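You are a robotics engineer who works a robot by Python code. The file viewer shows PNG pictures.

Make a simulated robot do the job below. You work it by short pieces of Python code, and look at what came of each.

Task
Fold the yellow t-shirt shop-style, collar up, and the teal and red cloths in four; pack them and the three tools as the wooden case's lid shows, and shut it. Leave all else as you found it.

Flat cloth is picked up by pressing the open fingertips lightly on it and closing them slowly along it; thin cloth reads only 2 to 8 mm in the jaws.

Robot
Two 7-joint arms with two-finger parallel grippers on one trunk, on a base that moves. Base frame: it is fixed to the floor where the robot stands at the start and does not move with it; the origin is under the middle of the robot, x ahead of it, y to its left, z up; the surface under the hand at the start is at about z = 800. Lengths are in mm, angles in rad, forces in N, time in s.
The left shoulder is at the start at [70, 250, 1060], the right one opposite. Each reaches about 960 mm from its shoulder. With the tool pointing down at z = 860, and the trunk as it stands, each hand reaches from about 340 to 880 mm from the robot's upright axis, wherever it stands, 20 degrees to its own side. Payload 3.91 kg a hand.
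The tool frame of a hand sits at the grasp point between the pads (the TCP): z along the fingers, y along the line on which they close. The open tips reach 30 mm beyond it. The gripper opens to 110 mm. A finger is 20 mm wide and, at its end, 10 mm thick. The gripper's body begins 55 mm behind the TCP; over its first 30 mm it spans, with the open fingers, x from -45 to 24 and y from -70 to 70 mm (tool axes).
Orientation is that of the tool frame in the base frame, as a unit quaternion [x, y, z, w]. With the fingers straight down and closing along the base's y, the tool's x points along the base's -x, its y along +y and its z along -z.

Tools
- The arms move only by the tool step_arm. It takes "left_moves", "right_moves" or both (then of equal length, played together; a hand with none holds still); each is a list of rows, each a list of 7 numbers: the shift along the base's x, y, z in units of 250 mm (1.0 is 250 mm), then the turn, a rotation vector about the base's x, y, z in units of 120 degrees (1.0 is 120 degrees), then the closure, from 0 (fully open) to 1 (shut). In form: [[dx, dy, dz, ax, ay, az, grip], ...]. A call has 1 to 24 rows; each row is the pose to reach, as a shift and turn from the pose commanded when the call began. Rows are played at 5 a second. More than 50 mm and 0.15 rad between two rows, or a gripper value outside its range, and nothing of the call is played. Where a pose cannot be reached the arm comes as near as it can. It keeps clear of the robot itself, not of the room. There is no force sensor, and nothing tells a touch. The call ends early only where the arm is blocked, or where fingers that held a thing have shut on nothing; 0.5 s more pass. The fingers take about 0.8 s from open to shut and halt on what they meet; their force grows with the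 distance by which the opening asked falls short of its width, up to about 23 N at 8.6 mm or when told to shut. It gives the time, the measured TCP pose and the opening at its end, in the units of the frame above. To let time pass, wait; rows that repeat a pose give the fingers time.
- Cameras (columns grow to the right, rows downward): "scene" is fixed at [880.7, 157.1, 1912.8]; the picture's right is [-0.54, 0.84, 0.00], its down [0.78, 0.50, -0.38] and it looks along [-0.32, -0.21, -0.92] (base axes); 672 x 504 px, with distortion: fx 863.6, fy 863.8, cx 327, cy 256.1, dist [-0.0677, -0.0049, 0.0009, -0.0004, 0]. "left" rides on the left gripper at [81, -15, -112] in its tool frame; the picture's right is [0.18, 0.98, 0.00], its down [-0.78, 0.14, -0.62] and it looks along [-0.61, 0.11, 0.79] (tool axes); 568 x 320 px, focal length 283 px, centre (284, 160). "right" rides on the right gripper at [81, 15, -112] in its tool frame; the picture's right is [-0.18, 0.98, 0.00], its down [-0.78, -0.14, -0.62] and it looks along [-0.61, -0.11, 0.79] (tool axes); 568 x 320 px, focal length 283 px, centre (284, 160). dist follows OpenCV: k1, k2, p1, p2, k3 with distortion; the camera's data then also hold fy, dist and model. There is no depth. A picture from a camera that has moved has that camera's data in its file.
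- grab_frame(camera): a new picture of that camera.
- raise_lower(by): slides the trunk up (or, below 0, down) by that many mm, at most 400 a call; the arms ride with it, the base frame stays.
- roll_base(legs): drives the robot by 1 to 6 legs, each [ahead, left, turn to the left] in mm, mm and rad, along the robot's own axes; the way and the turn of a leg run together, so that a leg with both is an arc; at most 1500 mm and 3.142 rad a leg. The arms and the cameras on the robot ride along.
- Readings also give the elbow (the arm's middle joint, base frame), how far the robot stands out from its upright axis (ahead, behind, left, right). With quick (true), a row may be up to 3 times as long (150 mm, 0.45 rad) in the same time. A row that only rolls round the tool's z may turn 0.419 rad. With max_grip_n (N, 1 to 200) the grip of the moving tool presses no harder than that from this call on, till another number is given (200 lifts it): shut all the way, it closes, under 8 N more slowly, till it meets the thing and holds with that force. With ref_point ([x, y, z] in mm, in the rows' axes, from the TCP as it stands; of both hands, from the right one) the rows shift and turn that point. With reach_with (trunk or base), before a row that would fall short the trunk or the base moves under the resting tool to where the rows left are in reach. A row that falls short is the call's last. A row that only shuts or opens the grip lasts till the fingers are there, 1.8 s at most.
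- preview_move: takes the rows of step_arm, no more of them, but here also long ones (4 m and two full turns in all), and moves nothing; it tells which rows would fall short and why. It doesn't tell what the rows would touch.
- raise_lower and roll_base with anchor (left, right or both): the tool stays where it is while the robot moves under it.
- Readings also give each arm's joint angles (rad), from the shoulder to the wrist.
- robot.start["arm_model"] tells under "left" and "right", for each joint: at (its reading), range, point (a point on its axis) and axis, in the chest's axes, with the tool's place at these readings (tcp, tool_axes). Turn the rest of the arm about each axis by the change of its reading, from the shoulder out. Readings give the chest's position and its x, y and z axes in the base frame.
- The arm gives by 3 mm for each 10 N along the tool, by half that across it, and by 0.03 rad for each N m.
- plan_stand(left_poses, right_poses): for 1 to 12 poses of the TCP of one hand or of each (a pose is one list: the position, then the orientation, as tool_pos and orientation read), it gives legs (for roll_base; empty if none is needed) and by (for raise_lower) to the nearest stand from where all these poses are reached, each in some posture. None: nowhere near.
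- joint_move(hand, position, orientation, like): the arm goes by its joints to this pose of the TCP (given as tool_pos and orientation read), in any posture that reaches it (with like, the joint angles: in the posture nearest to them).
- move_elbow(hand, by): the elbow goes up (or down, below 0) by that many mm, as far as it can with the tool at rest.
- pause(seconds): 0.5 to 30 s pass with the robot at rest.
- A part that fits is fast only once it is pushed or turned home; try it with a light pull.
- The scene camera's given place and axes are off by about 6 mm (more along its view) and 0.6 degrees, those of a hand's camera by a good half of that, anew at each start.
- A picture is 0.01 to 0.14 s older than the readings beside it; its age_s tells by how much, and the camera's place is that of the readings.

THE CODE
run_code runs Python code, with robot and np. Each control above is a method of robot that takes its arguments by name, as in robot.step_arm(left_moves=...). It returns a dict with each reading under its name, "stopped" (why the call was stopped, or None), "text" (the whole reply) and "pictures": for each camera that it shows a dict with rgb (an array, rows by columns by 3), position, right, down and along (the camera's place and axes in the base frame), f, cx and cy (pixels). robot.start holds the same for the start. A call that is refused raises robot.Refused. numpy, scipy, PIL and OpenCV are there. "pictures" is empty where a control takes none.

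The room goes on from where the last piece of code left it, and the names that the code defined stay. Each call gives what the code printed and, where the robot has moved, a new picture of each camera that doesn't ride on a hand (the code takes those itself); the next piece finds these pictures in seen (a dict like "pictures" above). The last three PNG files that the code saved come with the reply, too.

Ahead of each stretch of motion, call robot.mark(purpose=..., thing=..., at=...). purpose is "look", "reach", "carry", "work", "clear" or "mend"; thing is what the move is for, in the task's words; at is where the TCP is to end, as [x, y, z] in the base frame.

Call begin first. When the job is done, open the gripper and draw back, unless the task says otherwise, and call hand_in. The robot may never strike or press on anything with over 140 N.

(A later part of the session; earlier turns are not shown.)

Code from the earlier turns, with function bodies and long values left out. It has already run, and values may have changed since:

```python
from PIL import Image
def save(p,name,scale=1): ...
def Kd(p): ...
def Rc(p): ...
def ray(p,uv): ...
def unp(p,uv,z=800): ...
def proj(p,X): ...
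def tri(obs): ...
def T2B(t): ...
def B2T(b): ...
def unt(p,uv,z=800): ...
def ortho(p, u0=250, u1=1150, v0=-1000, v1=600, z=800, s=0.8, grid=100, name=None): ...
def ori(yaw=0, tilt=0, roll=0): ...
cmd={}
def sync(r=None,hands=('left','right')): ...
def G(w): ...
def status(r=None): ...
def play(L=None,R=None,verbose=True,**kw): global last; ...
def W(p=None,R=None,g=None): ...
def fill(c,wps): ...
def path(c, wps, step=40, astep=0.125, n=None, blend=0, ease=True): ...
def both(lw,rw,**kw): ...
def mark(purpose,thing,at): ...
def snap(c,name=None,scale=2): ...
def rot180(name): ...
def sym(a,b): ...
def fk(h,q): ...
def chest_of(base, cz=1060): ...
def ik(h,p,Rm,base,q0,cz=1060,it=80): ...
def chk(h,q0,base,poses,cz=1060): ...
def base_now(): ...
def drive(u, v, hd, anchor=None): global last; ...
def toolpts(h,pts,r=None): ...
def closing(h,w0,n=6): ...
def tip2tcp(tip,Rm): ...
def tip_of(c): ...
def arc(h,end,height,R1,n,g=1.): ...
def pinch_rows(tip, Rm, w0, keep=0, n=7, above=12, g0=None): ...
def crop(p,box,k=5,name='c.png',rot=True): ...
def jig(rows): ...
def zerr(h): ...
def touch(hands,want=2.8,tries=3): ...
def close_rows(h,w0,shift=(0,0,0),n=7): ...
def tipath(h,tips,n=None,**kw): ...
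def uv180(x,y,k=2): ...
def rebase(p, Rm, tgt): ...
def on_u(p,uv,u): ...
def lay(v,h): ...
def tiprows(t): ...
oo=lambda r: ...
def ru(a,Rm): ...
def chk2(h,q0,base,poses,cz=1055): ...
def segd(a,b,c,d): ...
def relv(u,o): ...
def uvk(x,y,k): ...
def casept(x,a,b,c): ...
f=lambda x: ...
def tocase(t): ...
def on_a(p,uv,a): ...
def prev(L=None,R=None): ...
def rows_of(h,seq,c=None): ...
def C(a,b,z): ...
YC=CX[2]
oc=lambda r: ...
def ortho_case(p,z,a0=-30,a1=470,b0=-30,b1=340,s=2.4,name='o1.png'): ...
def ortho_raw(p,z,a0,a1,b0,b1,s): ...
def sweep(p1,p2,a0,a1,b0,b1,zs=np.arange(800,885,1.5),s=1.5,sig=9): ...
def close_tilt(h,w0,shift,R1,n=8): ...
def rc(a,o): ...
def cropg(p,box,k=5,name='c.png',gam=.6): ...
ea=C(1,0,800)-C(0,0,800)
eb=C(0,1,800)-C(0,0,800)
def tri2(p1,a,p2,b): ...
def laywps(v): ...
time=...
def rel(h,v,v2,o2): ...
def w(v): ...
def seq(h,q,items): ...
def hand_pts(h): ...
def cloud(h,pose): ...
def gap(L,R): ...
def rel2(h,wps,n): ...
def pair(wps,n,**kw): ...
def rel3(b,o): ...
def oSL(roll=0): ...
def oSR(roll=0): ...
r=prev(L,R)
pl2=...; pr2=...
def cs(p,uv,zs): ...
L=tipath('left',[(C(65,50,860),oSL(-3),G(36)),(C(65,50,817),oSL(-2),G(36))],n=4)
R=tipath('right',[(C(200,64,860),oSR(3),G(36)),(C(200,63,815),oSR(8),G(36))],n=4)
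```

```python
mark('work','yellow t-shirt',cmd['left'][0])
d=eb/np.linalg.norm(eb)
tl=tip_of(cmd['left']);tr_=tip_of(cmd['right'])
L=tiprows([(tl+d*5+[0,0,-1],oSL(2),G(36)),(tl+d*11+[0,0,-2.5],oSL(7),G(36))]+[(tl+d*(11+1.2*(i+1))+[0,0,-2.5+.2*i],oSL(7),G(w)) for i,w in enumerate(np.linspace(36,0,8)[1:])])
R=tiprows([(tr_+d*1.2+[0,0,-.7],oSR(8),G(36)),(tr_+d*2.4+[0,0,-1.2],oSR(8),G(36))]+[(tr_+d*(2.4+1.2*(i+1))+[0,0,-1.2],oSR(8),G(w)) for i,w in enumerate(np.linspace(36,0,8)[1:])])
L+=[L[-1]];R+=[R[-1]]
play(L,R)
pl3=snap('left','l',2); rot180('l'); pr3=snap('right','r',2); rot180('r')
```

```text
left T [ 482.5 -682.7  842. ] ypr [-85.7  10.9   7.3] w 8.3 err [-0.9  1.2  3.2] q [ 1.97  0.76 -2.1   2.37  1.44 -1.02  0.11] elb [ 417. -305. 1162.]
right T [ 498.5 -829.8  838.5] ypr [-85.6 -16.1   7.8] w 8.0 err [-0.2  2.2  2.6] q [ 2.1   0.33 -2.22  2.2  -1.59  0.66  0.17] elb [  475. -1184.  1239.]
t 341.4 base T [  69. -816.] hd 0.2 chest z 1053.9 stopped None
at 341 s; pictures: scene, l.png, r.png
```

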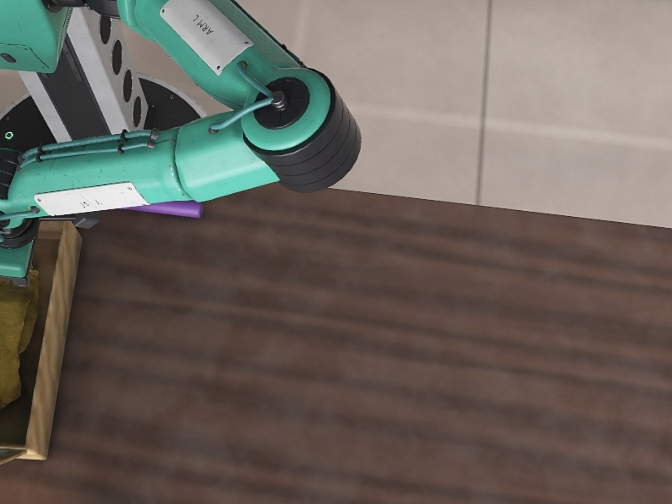

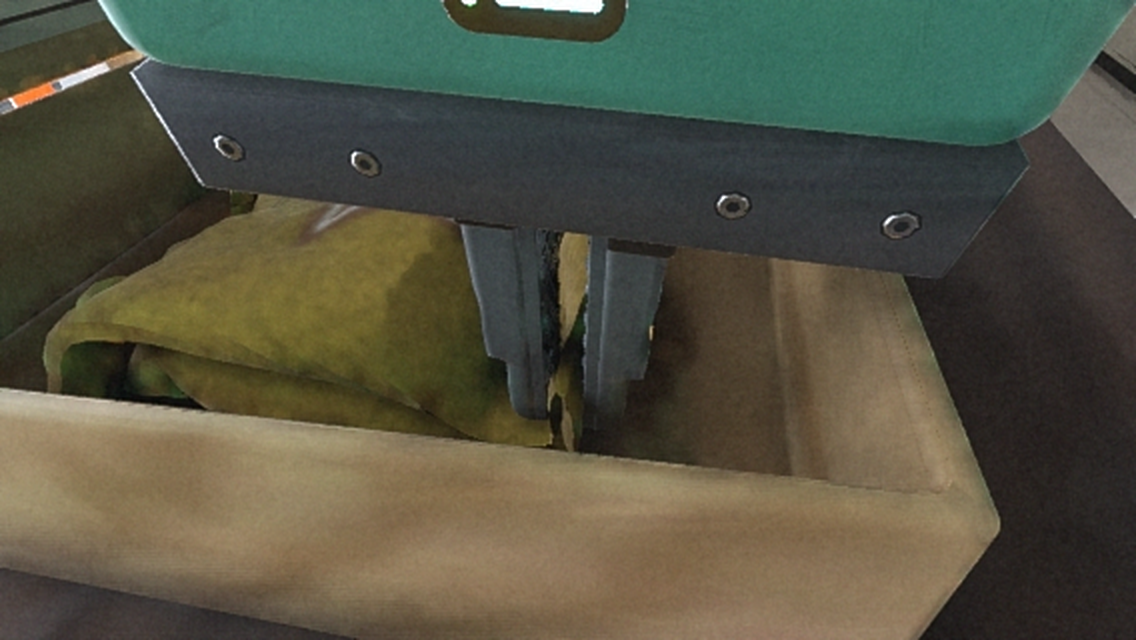

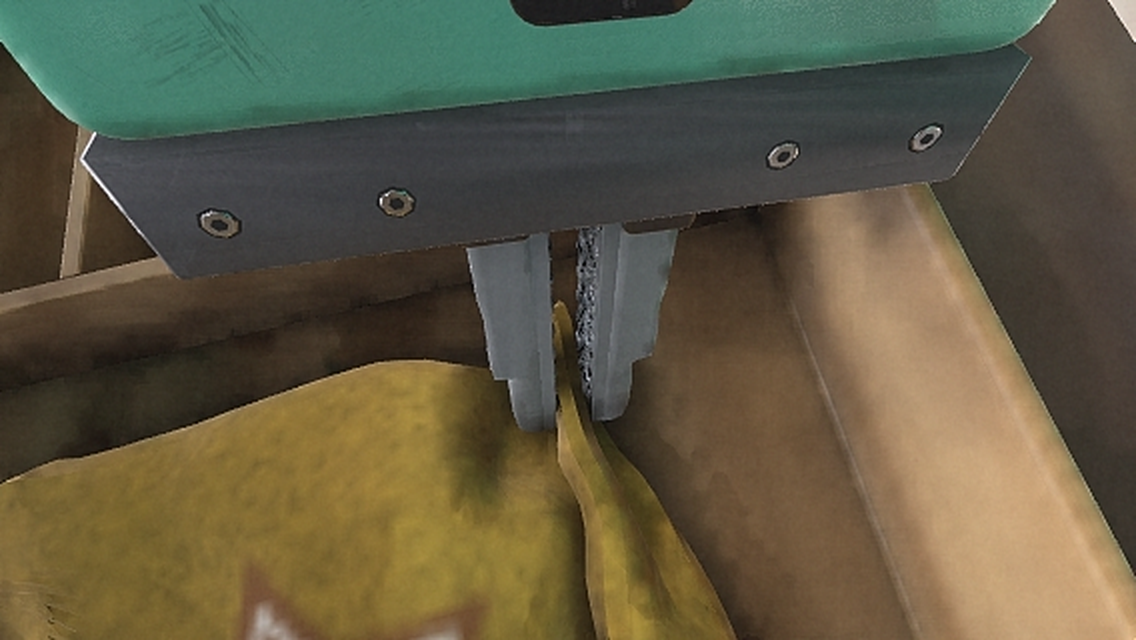

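```python
L=tipath('left',[(C(64,85,860),oSL(6),1.),(C(58,160,970),oSL(3),1.),(C(55,262,1062),oSL(0),1.)],n=11,blend=25)
R=tipath('right',[(C(201,88,860),oSR(6),1.),(C(198,160,970),oSR(3),1.),(C(196,262,1062),oSR(0),1.)],n=11,blend=25)
print(gap(L,R))
r=prev(L,R)
if 'every row is in reach' in r['text']:
    mark('work','yellow t-shirt',L[-1][0])
    play(L,R); time.sleep(.7)
    pl3=snap('left','l',2); rot180('l'); pr3=snap('right','r',2); rot180('r')
```

```text
[36, 37, 38, 39, 40, 41, 42, 42, 42, 42, 43]
every row is in reach
left T [ 678.3 -656.4 1091.2] ypr [-85.6  11.1  -0.2] w 7.7 err [-0.   2.3 -0.2] q [ 2.15  0.62 -1.84  1.54  2.14 -1.51 -0.62] elb [ 420. -352. 1235.]
right T [ 690.8 -810.5 1091.4] ypr [-85.4 -15.8   0.1] w 7.7 err [0.5 2.7 0.6] q [ 2.13  0.28 -1.85  1.34 -0.86  1.38 -0.68] elb [  471. -1162.  1257.]
t 344.1 base T [  69. -816.] hd 0.2 chest z 1054.6 stopped None
at 345 s; pictures: scene, l.png, r.png
```

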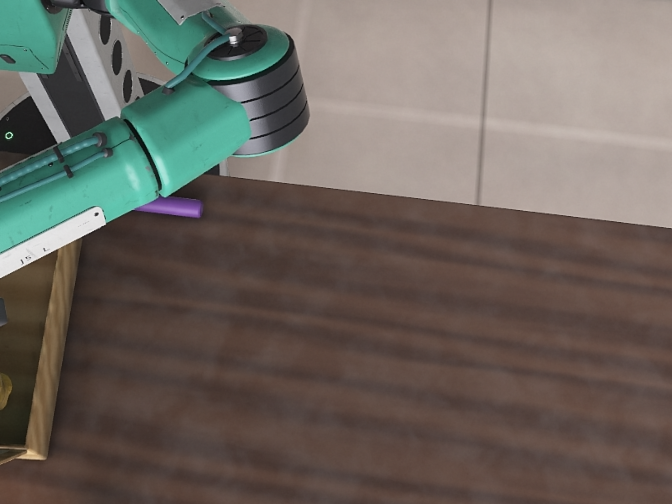

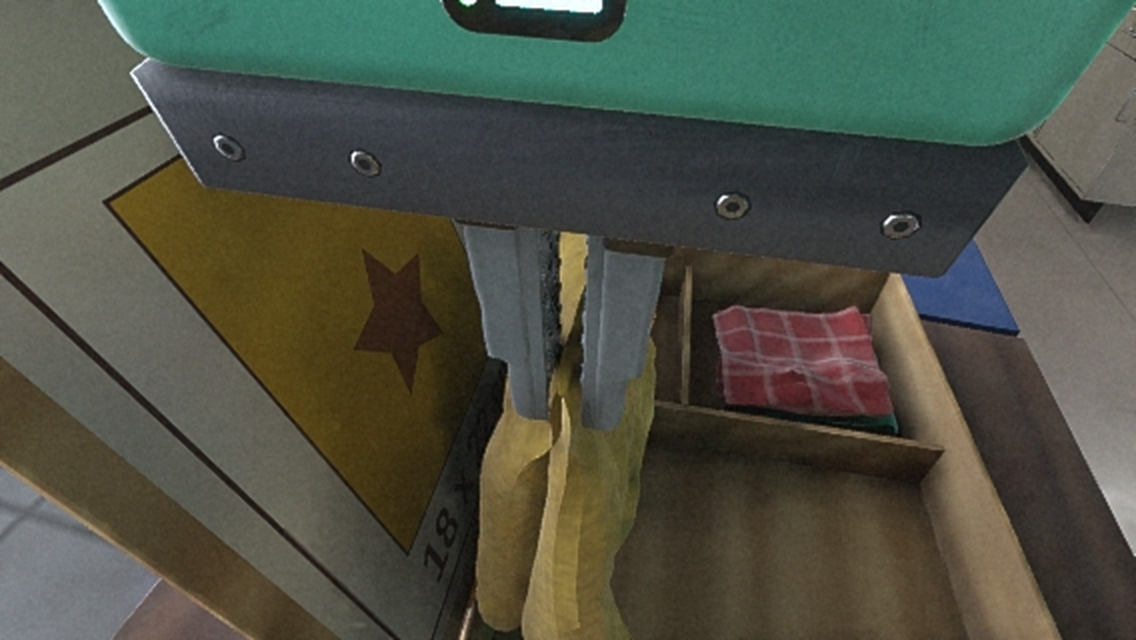

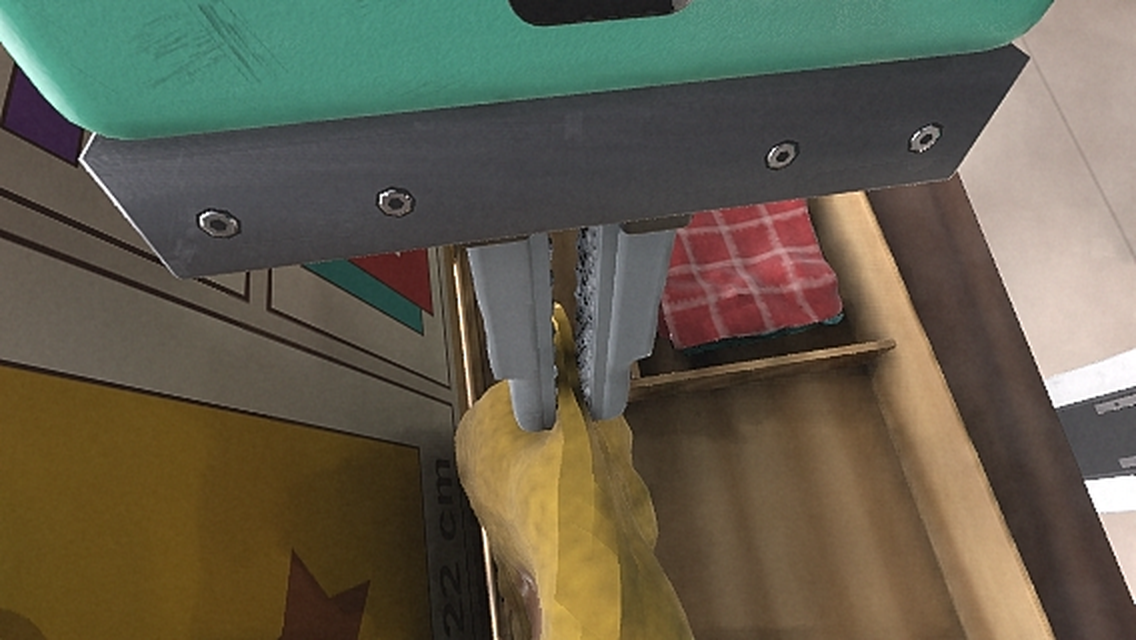

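```python
def spair(wps,n,aL=55,aR=197,**kw):
    L=tipath('left',[(C(aL,b,z),oSL(r_),1.) for b,z,r_ in wps],n=n,**kw)
    R=tipath('right',[(C(aR,b,z),oSR(r_),1.) for b,z,r_ in wps],n=n,**kw)
    return L,R
def lidgap(h,pose):
    c=np.array([tocase(p) for p in cloud(h,pose)]);z=c[:,2]+800
    m=(z<1200)&(z>870)&(c[:,0]>-10)&(c[:,0]<455)
    return int(((308+(z[m]-878)*np.tan(np.radians(15))-c[m,1])*.966).min()) if m.any() else 999
L,R=spair([(306,1042,16)],5)
print(gap(L,R),[lidgap('left',x) for x in L],[lidgap('right',x) for x in R])
r=prev(L,R)
if 'every row is in reach' in r['text']:
    mark('carry','yellow t-shirt',L[-1][0])
    play(L,R); time.sleep(.5)
    pl3=snap('left','l',2); rot180('l'); pr3=snap('right','r',2); rot180('r')
```

```text
[42, 42, 42, 41, 41] [40, 35, 31, 26, 22] [37, 33, 28, 24, 22]
every row is in reach
left T [ 714.1 -654.  1070. ] ypr [-85.4  11.   15.7] w 7.7 err [ 0.2  2.2 -0.3] q [ 2.16  0.65 -1.9   1.63  1.9  -1.29 -0.54] elb [ 413. -343. 1234.]
right T [ 726.5 -809.1 1069.7] ypr [-85.6 -15.9  15.7] w 7.4 err [ 0.6  2.1 -0. ] q [ 2.17  0.3  -1.94  1.44 -1.06  1.11 -0.58] elb [  464. -1169.  1265.]
t 346.7 base T [  69. -816.] hd 0.2 chest z 1053.8 stopped None
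at 347 s; pictures: scene, l.png, r.png
```

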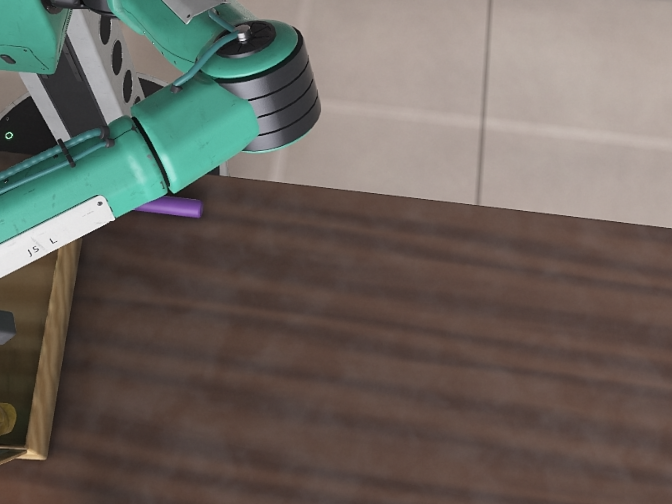

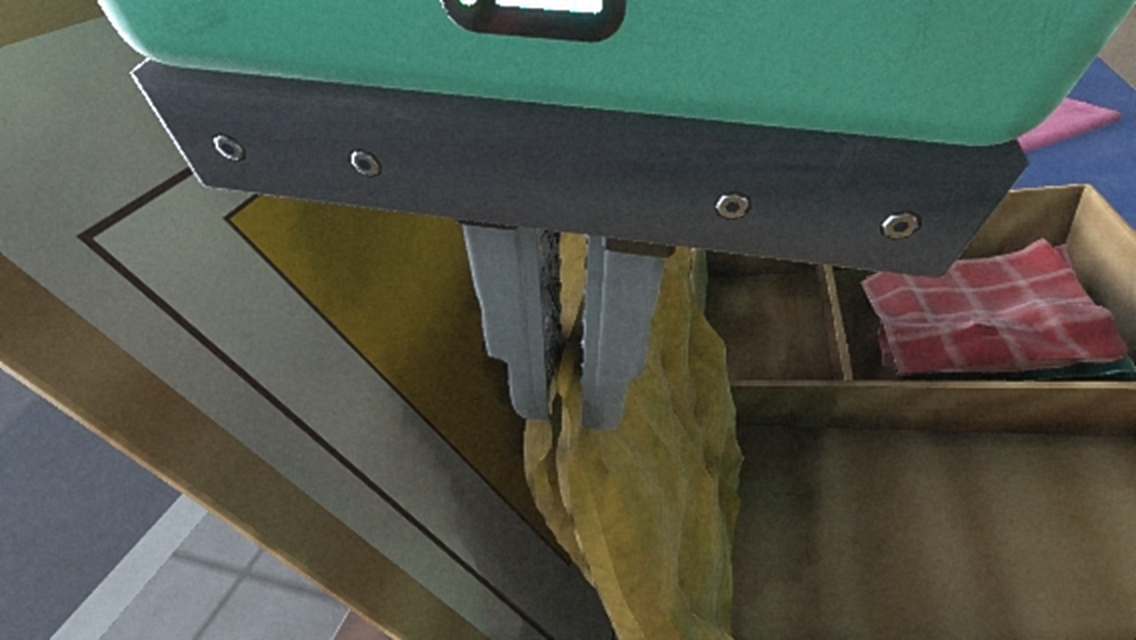

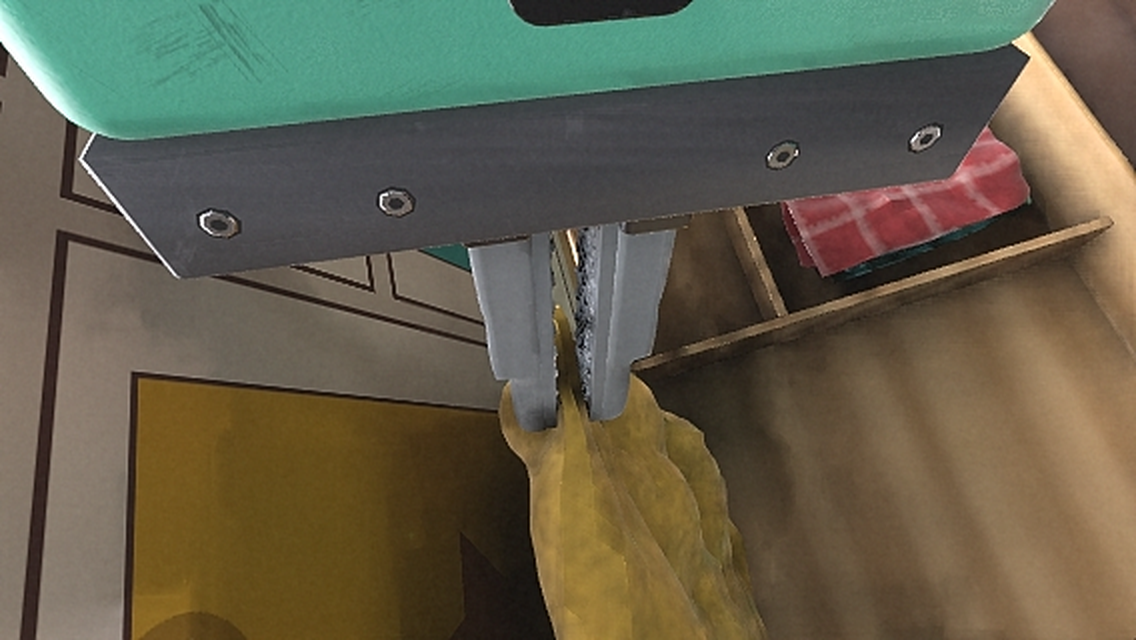

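```python
L,R=spair([(268,1008,18),(170,918,18),(100,856,14),(57,826,8)],13,blend=15)
print(gap(L,R))
r=prev(L,R)
if 'every row is in reach' in r['text']:
    mark('carry','yellow t-shirt',L[-1][0])
    play(L,R)
    pl3=snap('left','l',2); rot180('l'); pr3=snap('right','r',2); rot180('r')
```

```text
[41, 40, 40, 40, 40, 40, 40, 40, 41, 41, 42, 42, 43]
every row is in reach
left T [ 470.  -672.9  855.1] ypr [-85.7  11.3   8.1] w 7.7 err [ 0.2  2.  -0.1] q [ 2.02  0.8  -2.11  2.43  1.45 -1.02  0.13] elb [ 402. -295. 1172.]
right T [ 482.5 -828.1  854.9] ypr [-85.3 -15.9   8.1] w 7.4 err [0.7 2.2 0.3] q [ 2.16  0.32 -2.21  2.25 -1.57  0.65  0.21] elb [  464. -1179.  1259.]
t 350.2 base T [  69. -816.] hd 0.2 chest z 1053.6 stopped None
at 351 s; pictures: scene, l.png, r.png
```

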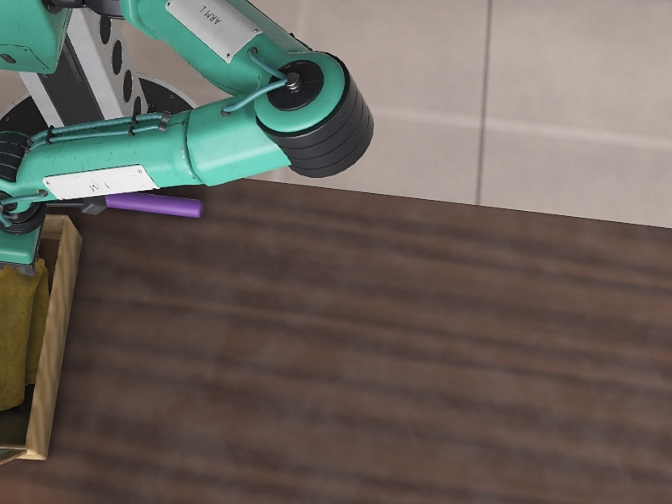

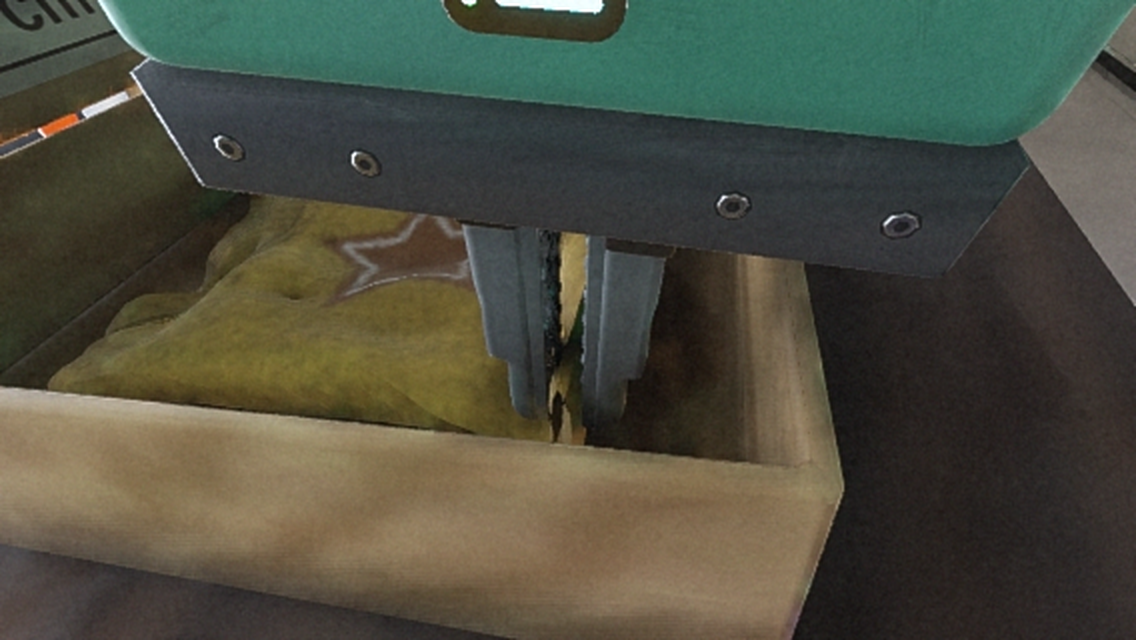

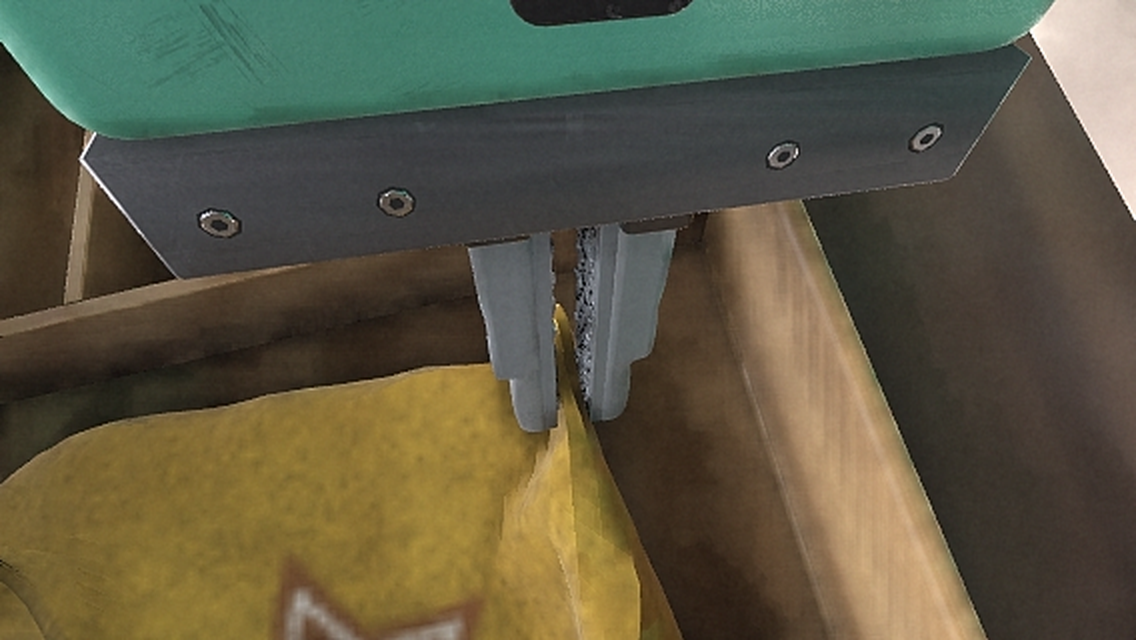

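```python
def rel4(a,o):
    return tiprows([(C(a,55,826),o(8),G(14)),(C(a,53,828),o(7),G(26)),(C(a,52,850),o(5),G(28))])
L=rel4(55,oSL);R=rel4(197,oSR)
L+=tipath(L[-1],[(C(50,55,905),oSL(0),G(30)),(C(20,70,975),ori(-90,0),G(50))],n=8,blend=15)
R+=tipath(R[-1],[(C(205,55,905),oSR(0),G(30)),(C(290,60,1010),ori(-70,-12),G(40))],n=8,blend=15)
print(gap(L,R))
r=prev(L,R)
if 'every row is in reach' in r['text'] and min(gap(L,R))>12:
    mark('clear','yellow t-shirt',L[-1][0])
    play(L,R)
    pl3=snap('left','l',2); rot180('l'); pr3=snap('right','r',2); rot180('r')
    ortho_case(pl3,828,-10,270,-10,320,3,'o.png')
```

```text
[43, 43, 43, 47, 54, 66, 79, 92, 106, 121, 129]
every row is in reach
left T [ 485.3 -642.7 1005. ] ypr [-90.1   0.   -0.3] w 50.7 err [0.7 1.7 0. ] q [ 2.28  0.8  -1.94  2.22  2.06 -1.43 -0.29] elb [ 362. -295. 1240.]
right T [ 498.2 -917.9 1039.7] ypr [-70.1 -12.   -0.2] w 40.3 err [0.6 2.3 0.4] q [ 2.28  0.68 -1.89  2.08 -0.9   1.28 -0.66] elb [  389. -1304.  1262.]
t 356.9 base T [  69. -816.] hd 0.2 chest z 1054.5 stopped None
at 357 s; pictures: scene, l.png, r.png, o.png
```

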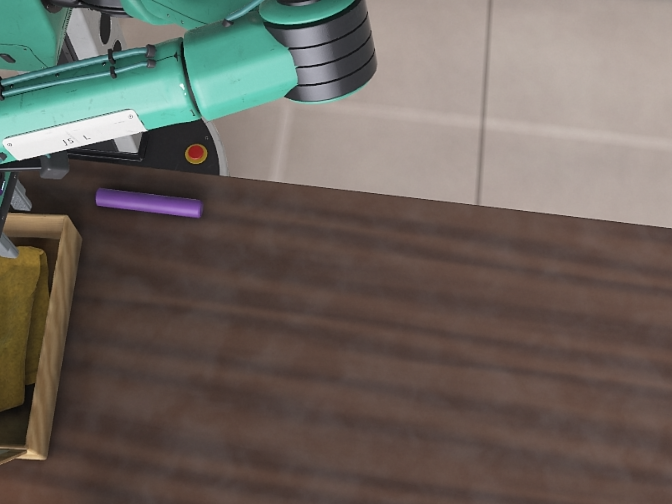

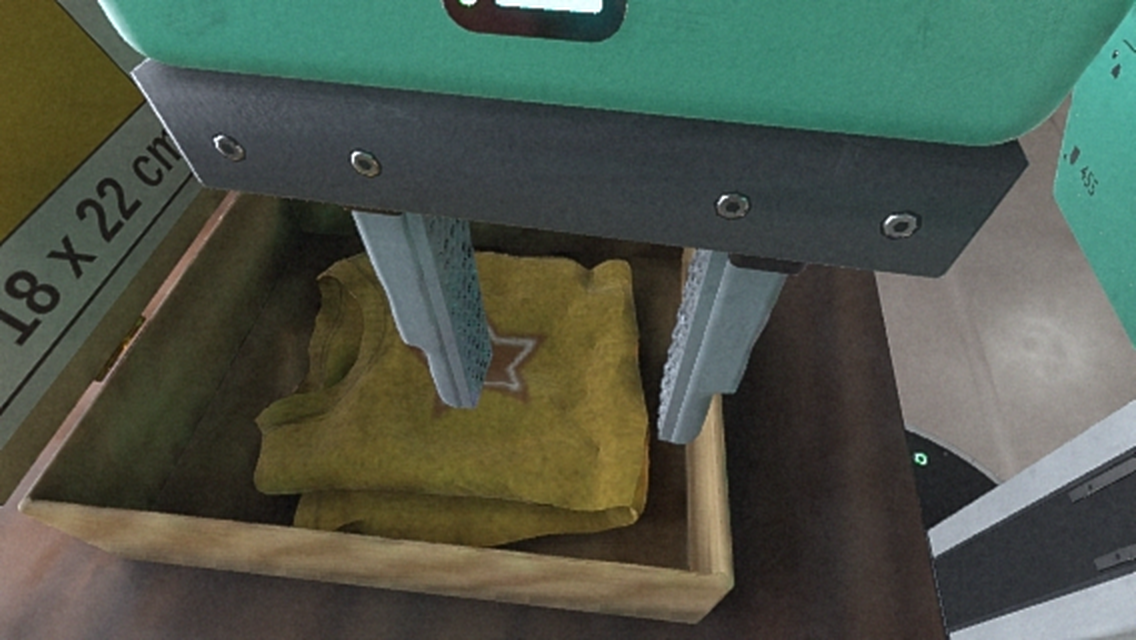

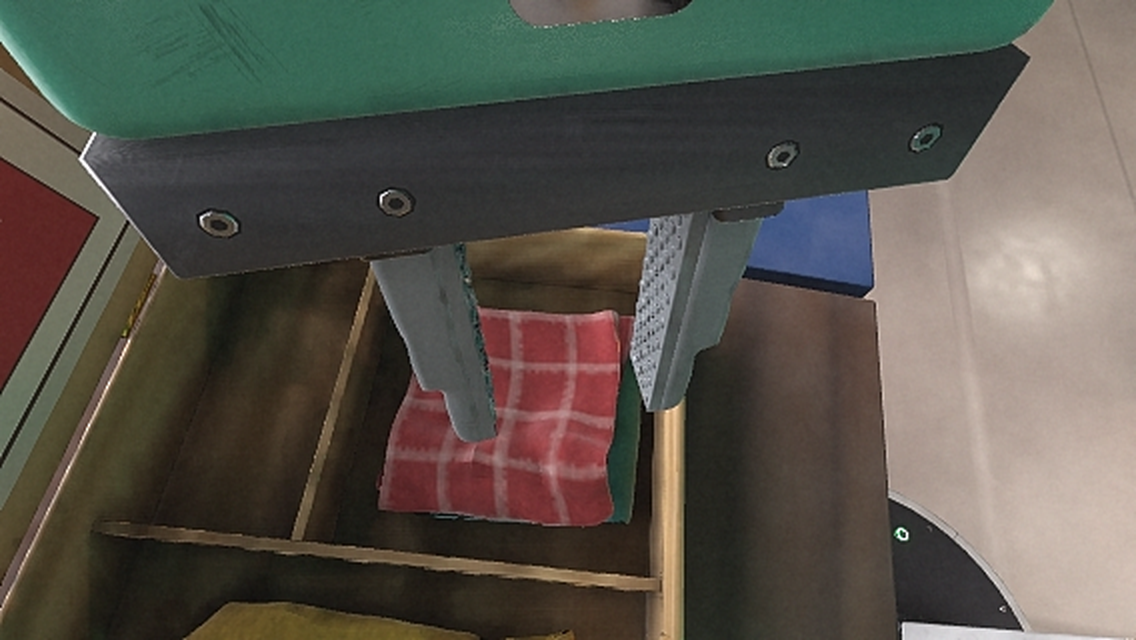

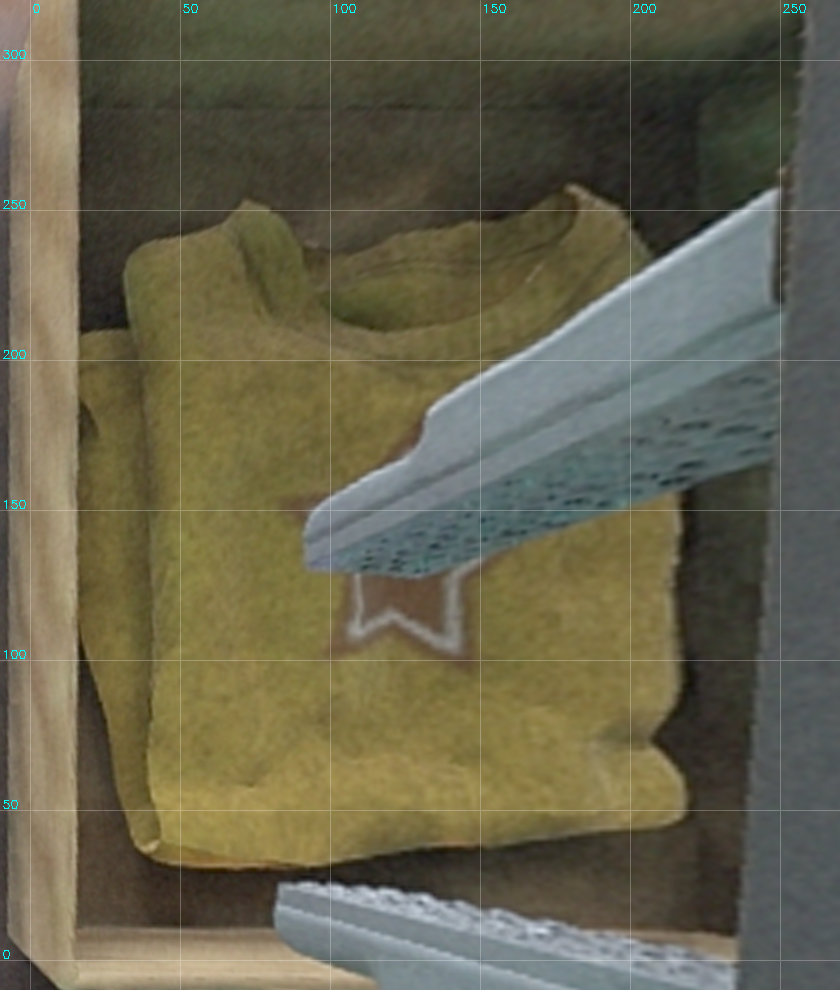

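```python
ps=snap('scene')
im=Image.fromarray(np.array(ps['rgb']).astype(np.uint8)).crop((0,230,100,430)).resize((600,1200),Image.LANCZOS); im.save('z.png')
print('L hem',[cs(pl3,uv,(810,816,822)) for uv in [(300,495),(294,527),(345,524),(480,546),(560,535),(635,522)]])
print('L top',[cs(pl3,uv,(822,830,838)) for uv in [(256,490),(300,492),(450,497),(560,508),(632,510),(630,262),(470,252),(320,277),(258,420)]])
crop(pl3,(110,170,380,300),k=5,name='c.png')
ortho_case(ps,815,-20,120,-10,320,3,'o.png')
```

```text
L hem [[(38, 220), (36, 217), (34, 214)], [(21, 217), (20, 214), (18, 211)], [(25, 190), (24, 188), (22, 185)], [(22, 116), (20, 115), (18, 114)], [(31, 75), (30, 75), (28, 75)], [(42, 36), (40, 36), (38, 37)]]
L top [[(35, 239), (32, 234), (29, 229)], [(36, 215), (33, 211), (31, 207)], [(41, 135), (39, 133), (36, 131)], [(41, 76), (39, 76), (36, 75)], [(44, 38), (41, 39), (38, 40)], [(223, 45), (215, 46), (208, 46)], [(221, 161), (214, 159), (206, 156)], [(186, 261), (180, 255), (173, 250)], [(75, 255), (71, 250), (67, 245)]]
at 357 s; pictures: z.png, c.png, o.png
```

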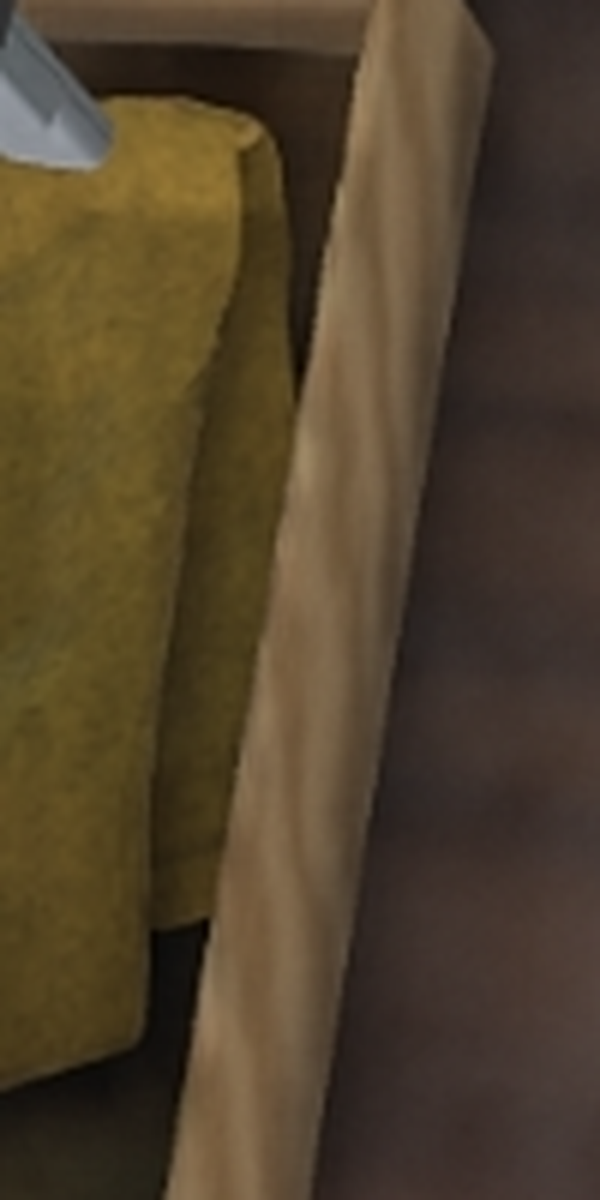

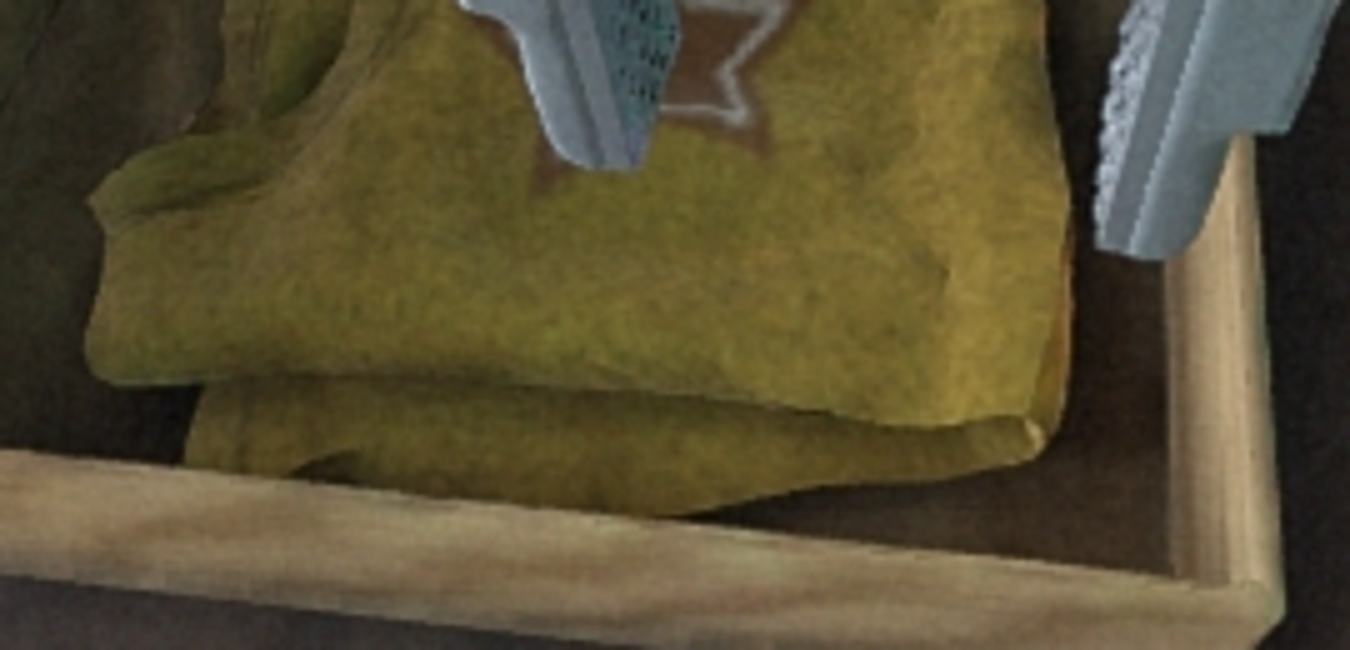

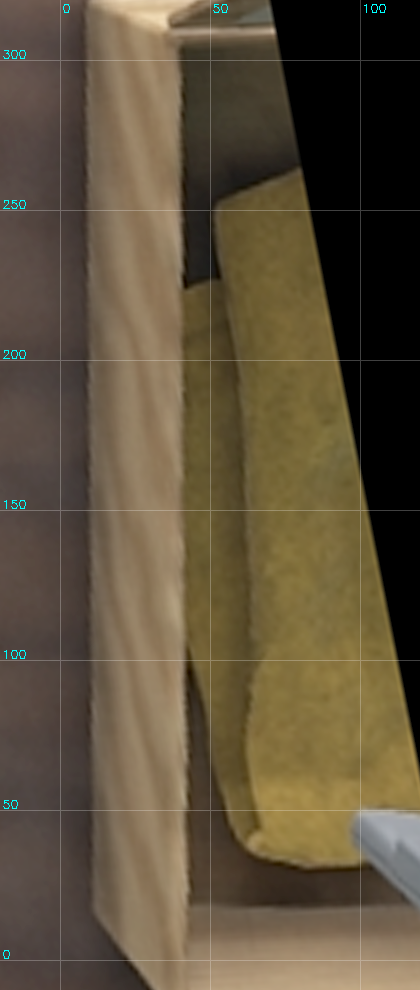

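```python
R=tipath('right',[(C(262,20,1030),ori(8,0),G(40))],n=11)
print(gap([cmd['left']],R))
r=prev(None,R)
if 'every row is in reach' in r['text'] and min(gap([cmd['left']],R))>12:
    mark('look','yellow t-shirt',R[-1][0])
    play(None,R)
    pr3=snap('right','r',2); rot180('r')
    ortho_case(pr3,815,-10,270,-10,320,3,'o.png')
```

```text
[127, 125, 124, 128, 131, 125, 120, 117, 116, 110, 105]
every row is in reach
left T [ 485.2 -642.3 1004.8] ypr [-90.1   0.   -0.3] w 50.7 err [ 0.6  2.  -0.2] q [ 2.28  0.8  -1.94  2.22  2.06 -1.43 -0.29] elb [ 361. -295. 1239.]
right T [ 454.2 -887.3 1060.4] ypr [ 8.   0.2 -0.4] w 40.3 err [0.8 2.2 0.4] q [ 2.2   0.54 -1.64  2.12 -0.98  1.52 -1.73] elb [  426. -1256.  1261.]
t 359.6 base T [  69. -816.] hd 0.2 chest z 1053.4 stopped None
at 360 s; pictures: scene, r.png, o.png
```

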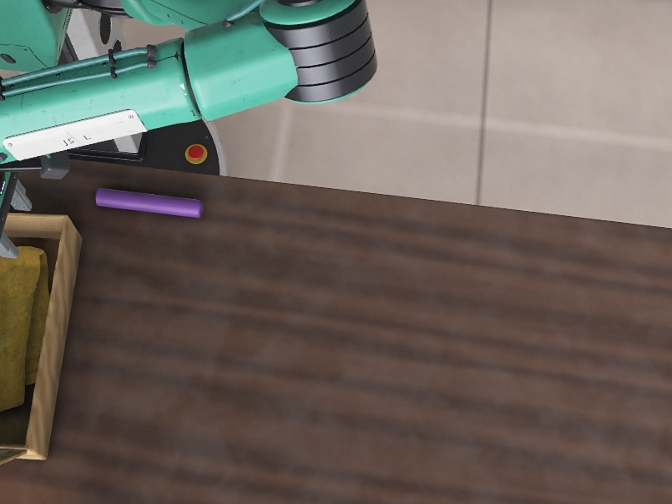

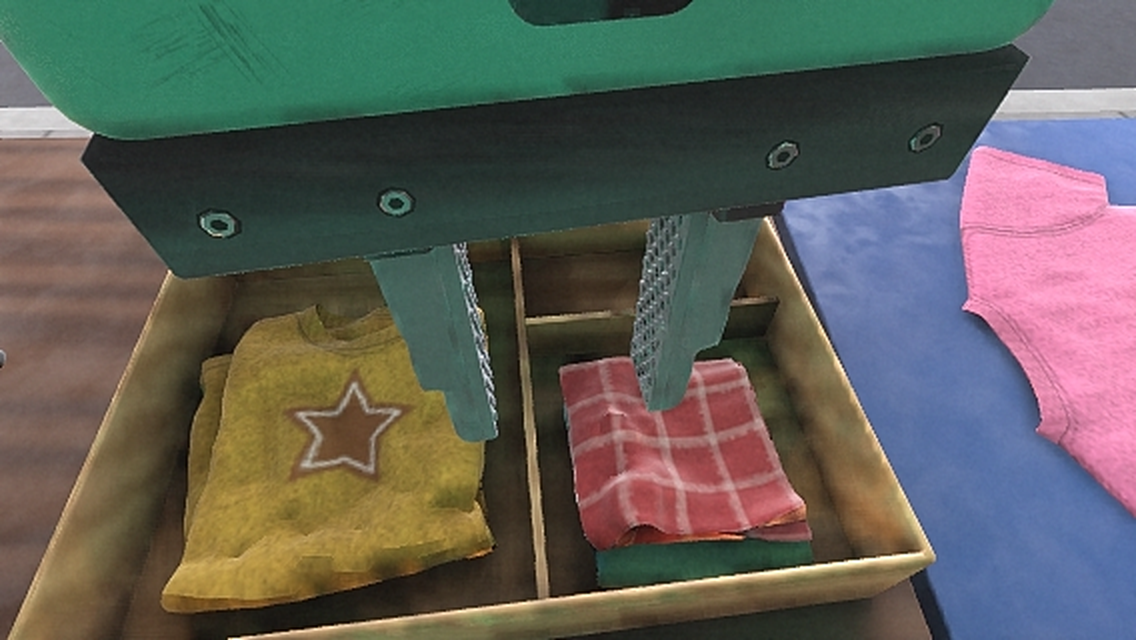

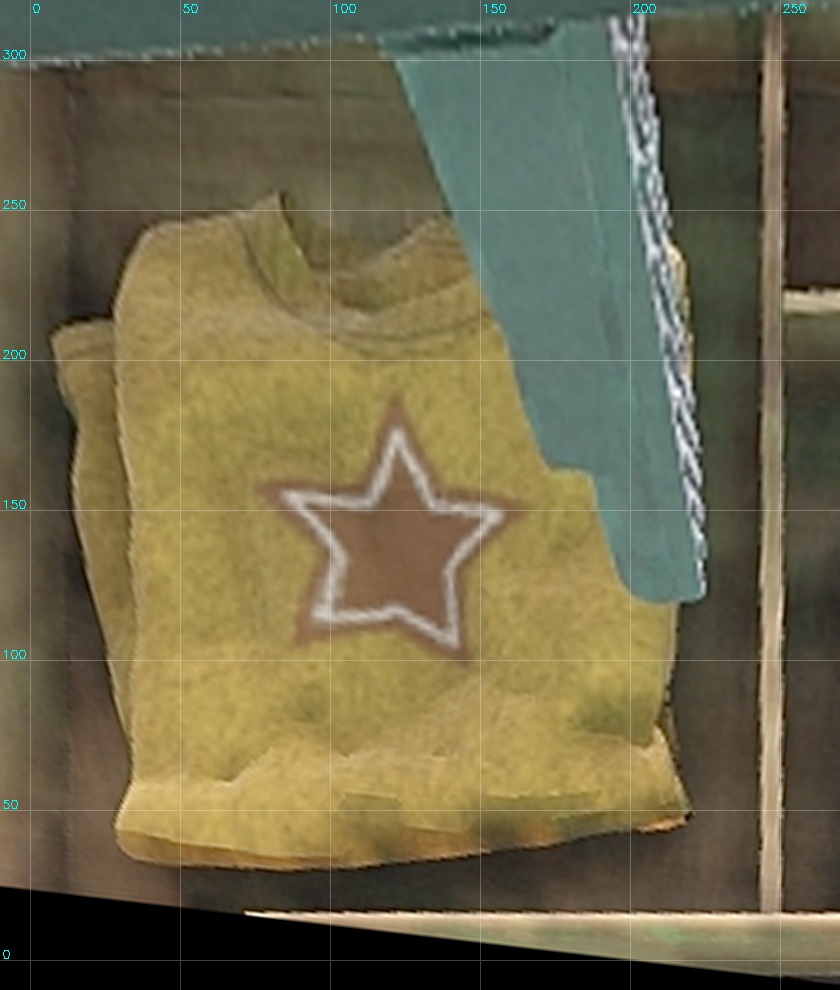

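```python
o=ori(-90+YC)
L=tipath('left',[(C(72,135,880),o,G(88)),(C(75,138,813),o,G(88))],n=7,blend=20)
print(gap(L,[cmd['right']]))
r=prev(L,None)
if 'every row is in reach' in r['text'] and min(gap(L,[cmd['right']]))>12:
    mark('reach','yellow t-shirt',L[-1][0])
    play(L,None,verbose=False)
    touch(['left'],want=2.0)
    t=tip_of(cmd['left']);da=ea/np.linalg.norm(ea)
    mark('work','yellow t-shirt',cmd['left'][0]-da*20)
    play(tiprows([(t-da*x,o,G(88)) for x in (4,10,16,20)]),None)
    pr3=snap('right','r',2); rot180('r')
    ortho_case(pr3,815,-10,270,-10,320,3,'o.png')
```

```text
[99, 89, 90, 87, 86, 87, 91]
every row is in reach
touch {'left': (844.5, np.float64(1.5))}
left T [ 555.1 -673.1  844.3] ypr [-85.7   0.2  -0.1] w 87.7 err [0.1 0.8 1.3] q [ 1.99  0.63 -2.12  2.07  1.74 -1.16 -0.18] elb [ 445. -347. 1180.]
right T [ 454.1 -888.  1060.5] ypr [ 7.9  0.2 -0.4] w 40.3 err [0.7 1.5 0.5] q [ 2.2   0.54 -1.64  2.12 -0.98  1.52 -1.73] elb [  426. -1256.  1261.]
t 362.4 base T [  69. -816.] hd 0.2 chest z 1054.0 stopped None
at 362 s; pictures: scene, r.png, o.png
```

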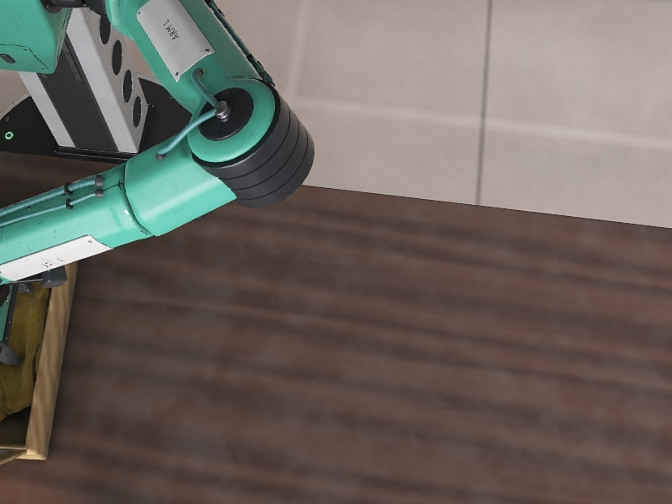

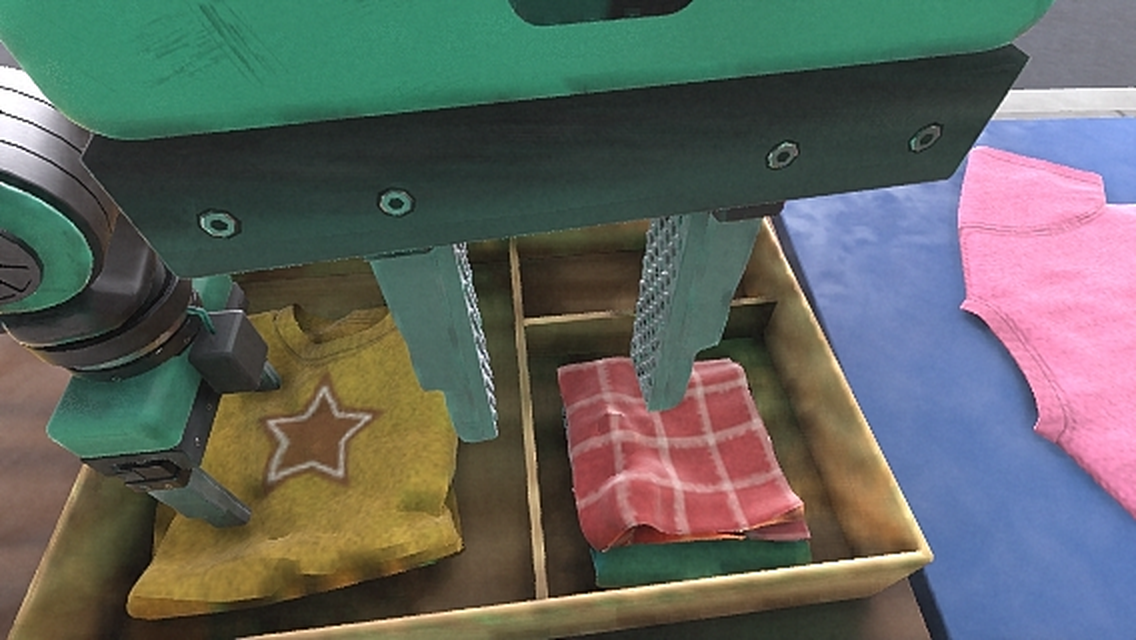

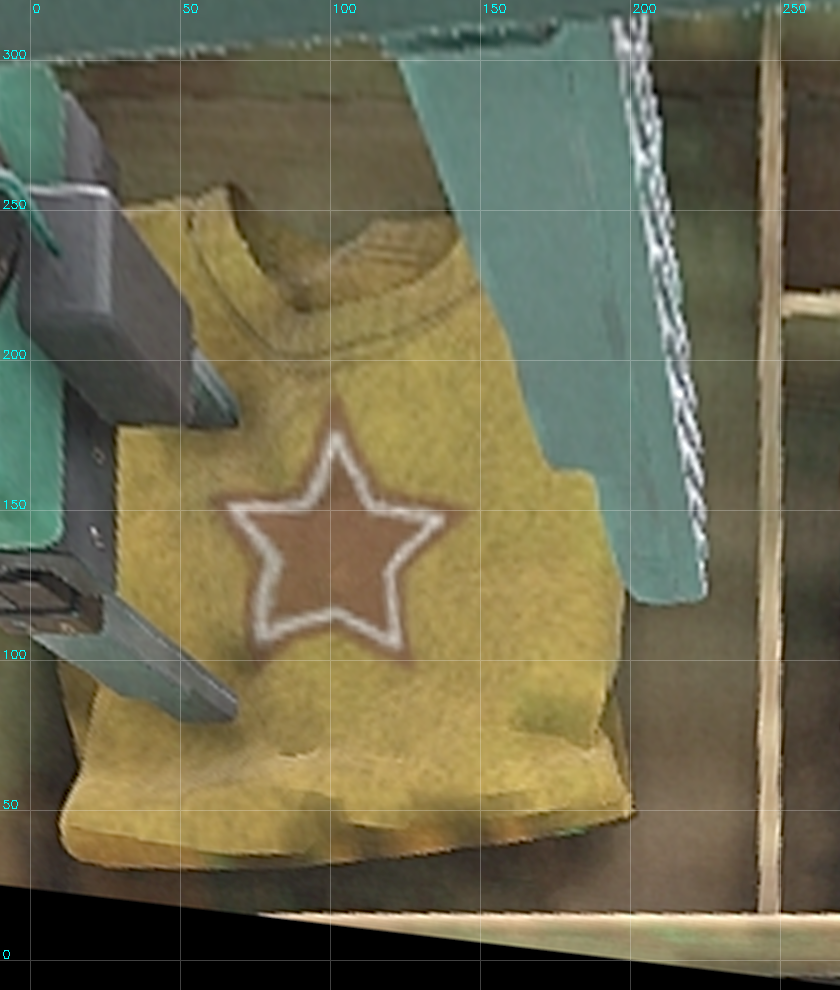

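```python
L=tipath('left',[(C(55,138,905),o,G(80)),([432,-550,925],ori(-90),G(48))],n=8,blend=25)
r=prev(L,None)
if 'every row is in reach' in r['text']:
    mark('reach','rolling pin',[355,-550,955])
    play(L,None,verbose=False)
    pr3=snap('right','r',2); rot180('r')
    ortho_case(pr3,818,-10,270,-10,320,3,'o.png')
    drive(-8,-816,0)
    pl3=snap('left','l',2); rot180('l')
```

```text
every row is in reach
left T [ 356.8 -551.1  954.1] ypr [-90.3   0.1  -0.1] w 47.7 err [0. 0. 0.] q [ 2.31  1.14 -2.06  2.43  1.91 -1.49 -0.38] elb [ 202. -214. 1171.]
right T [ 377.  -890.4 1059.6] ypr [ 7.6  0.1 -0. ] w 40.3 err [0. 0. 0.] q [ 2.19  0.54 -1.64  2.12 -0.99  1.52 -1.73] elb [  346. -1260.  1260.]
t 366.1 base T [  -9. -819.] hd -0.2 chest z 1054.8 stopped None
at 366 s; pictures: scene, r.png, o.png, l.png
```

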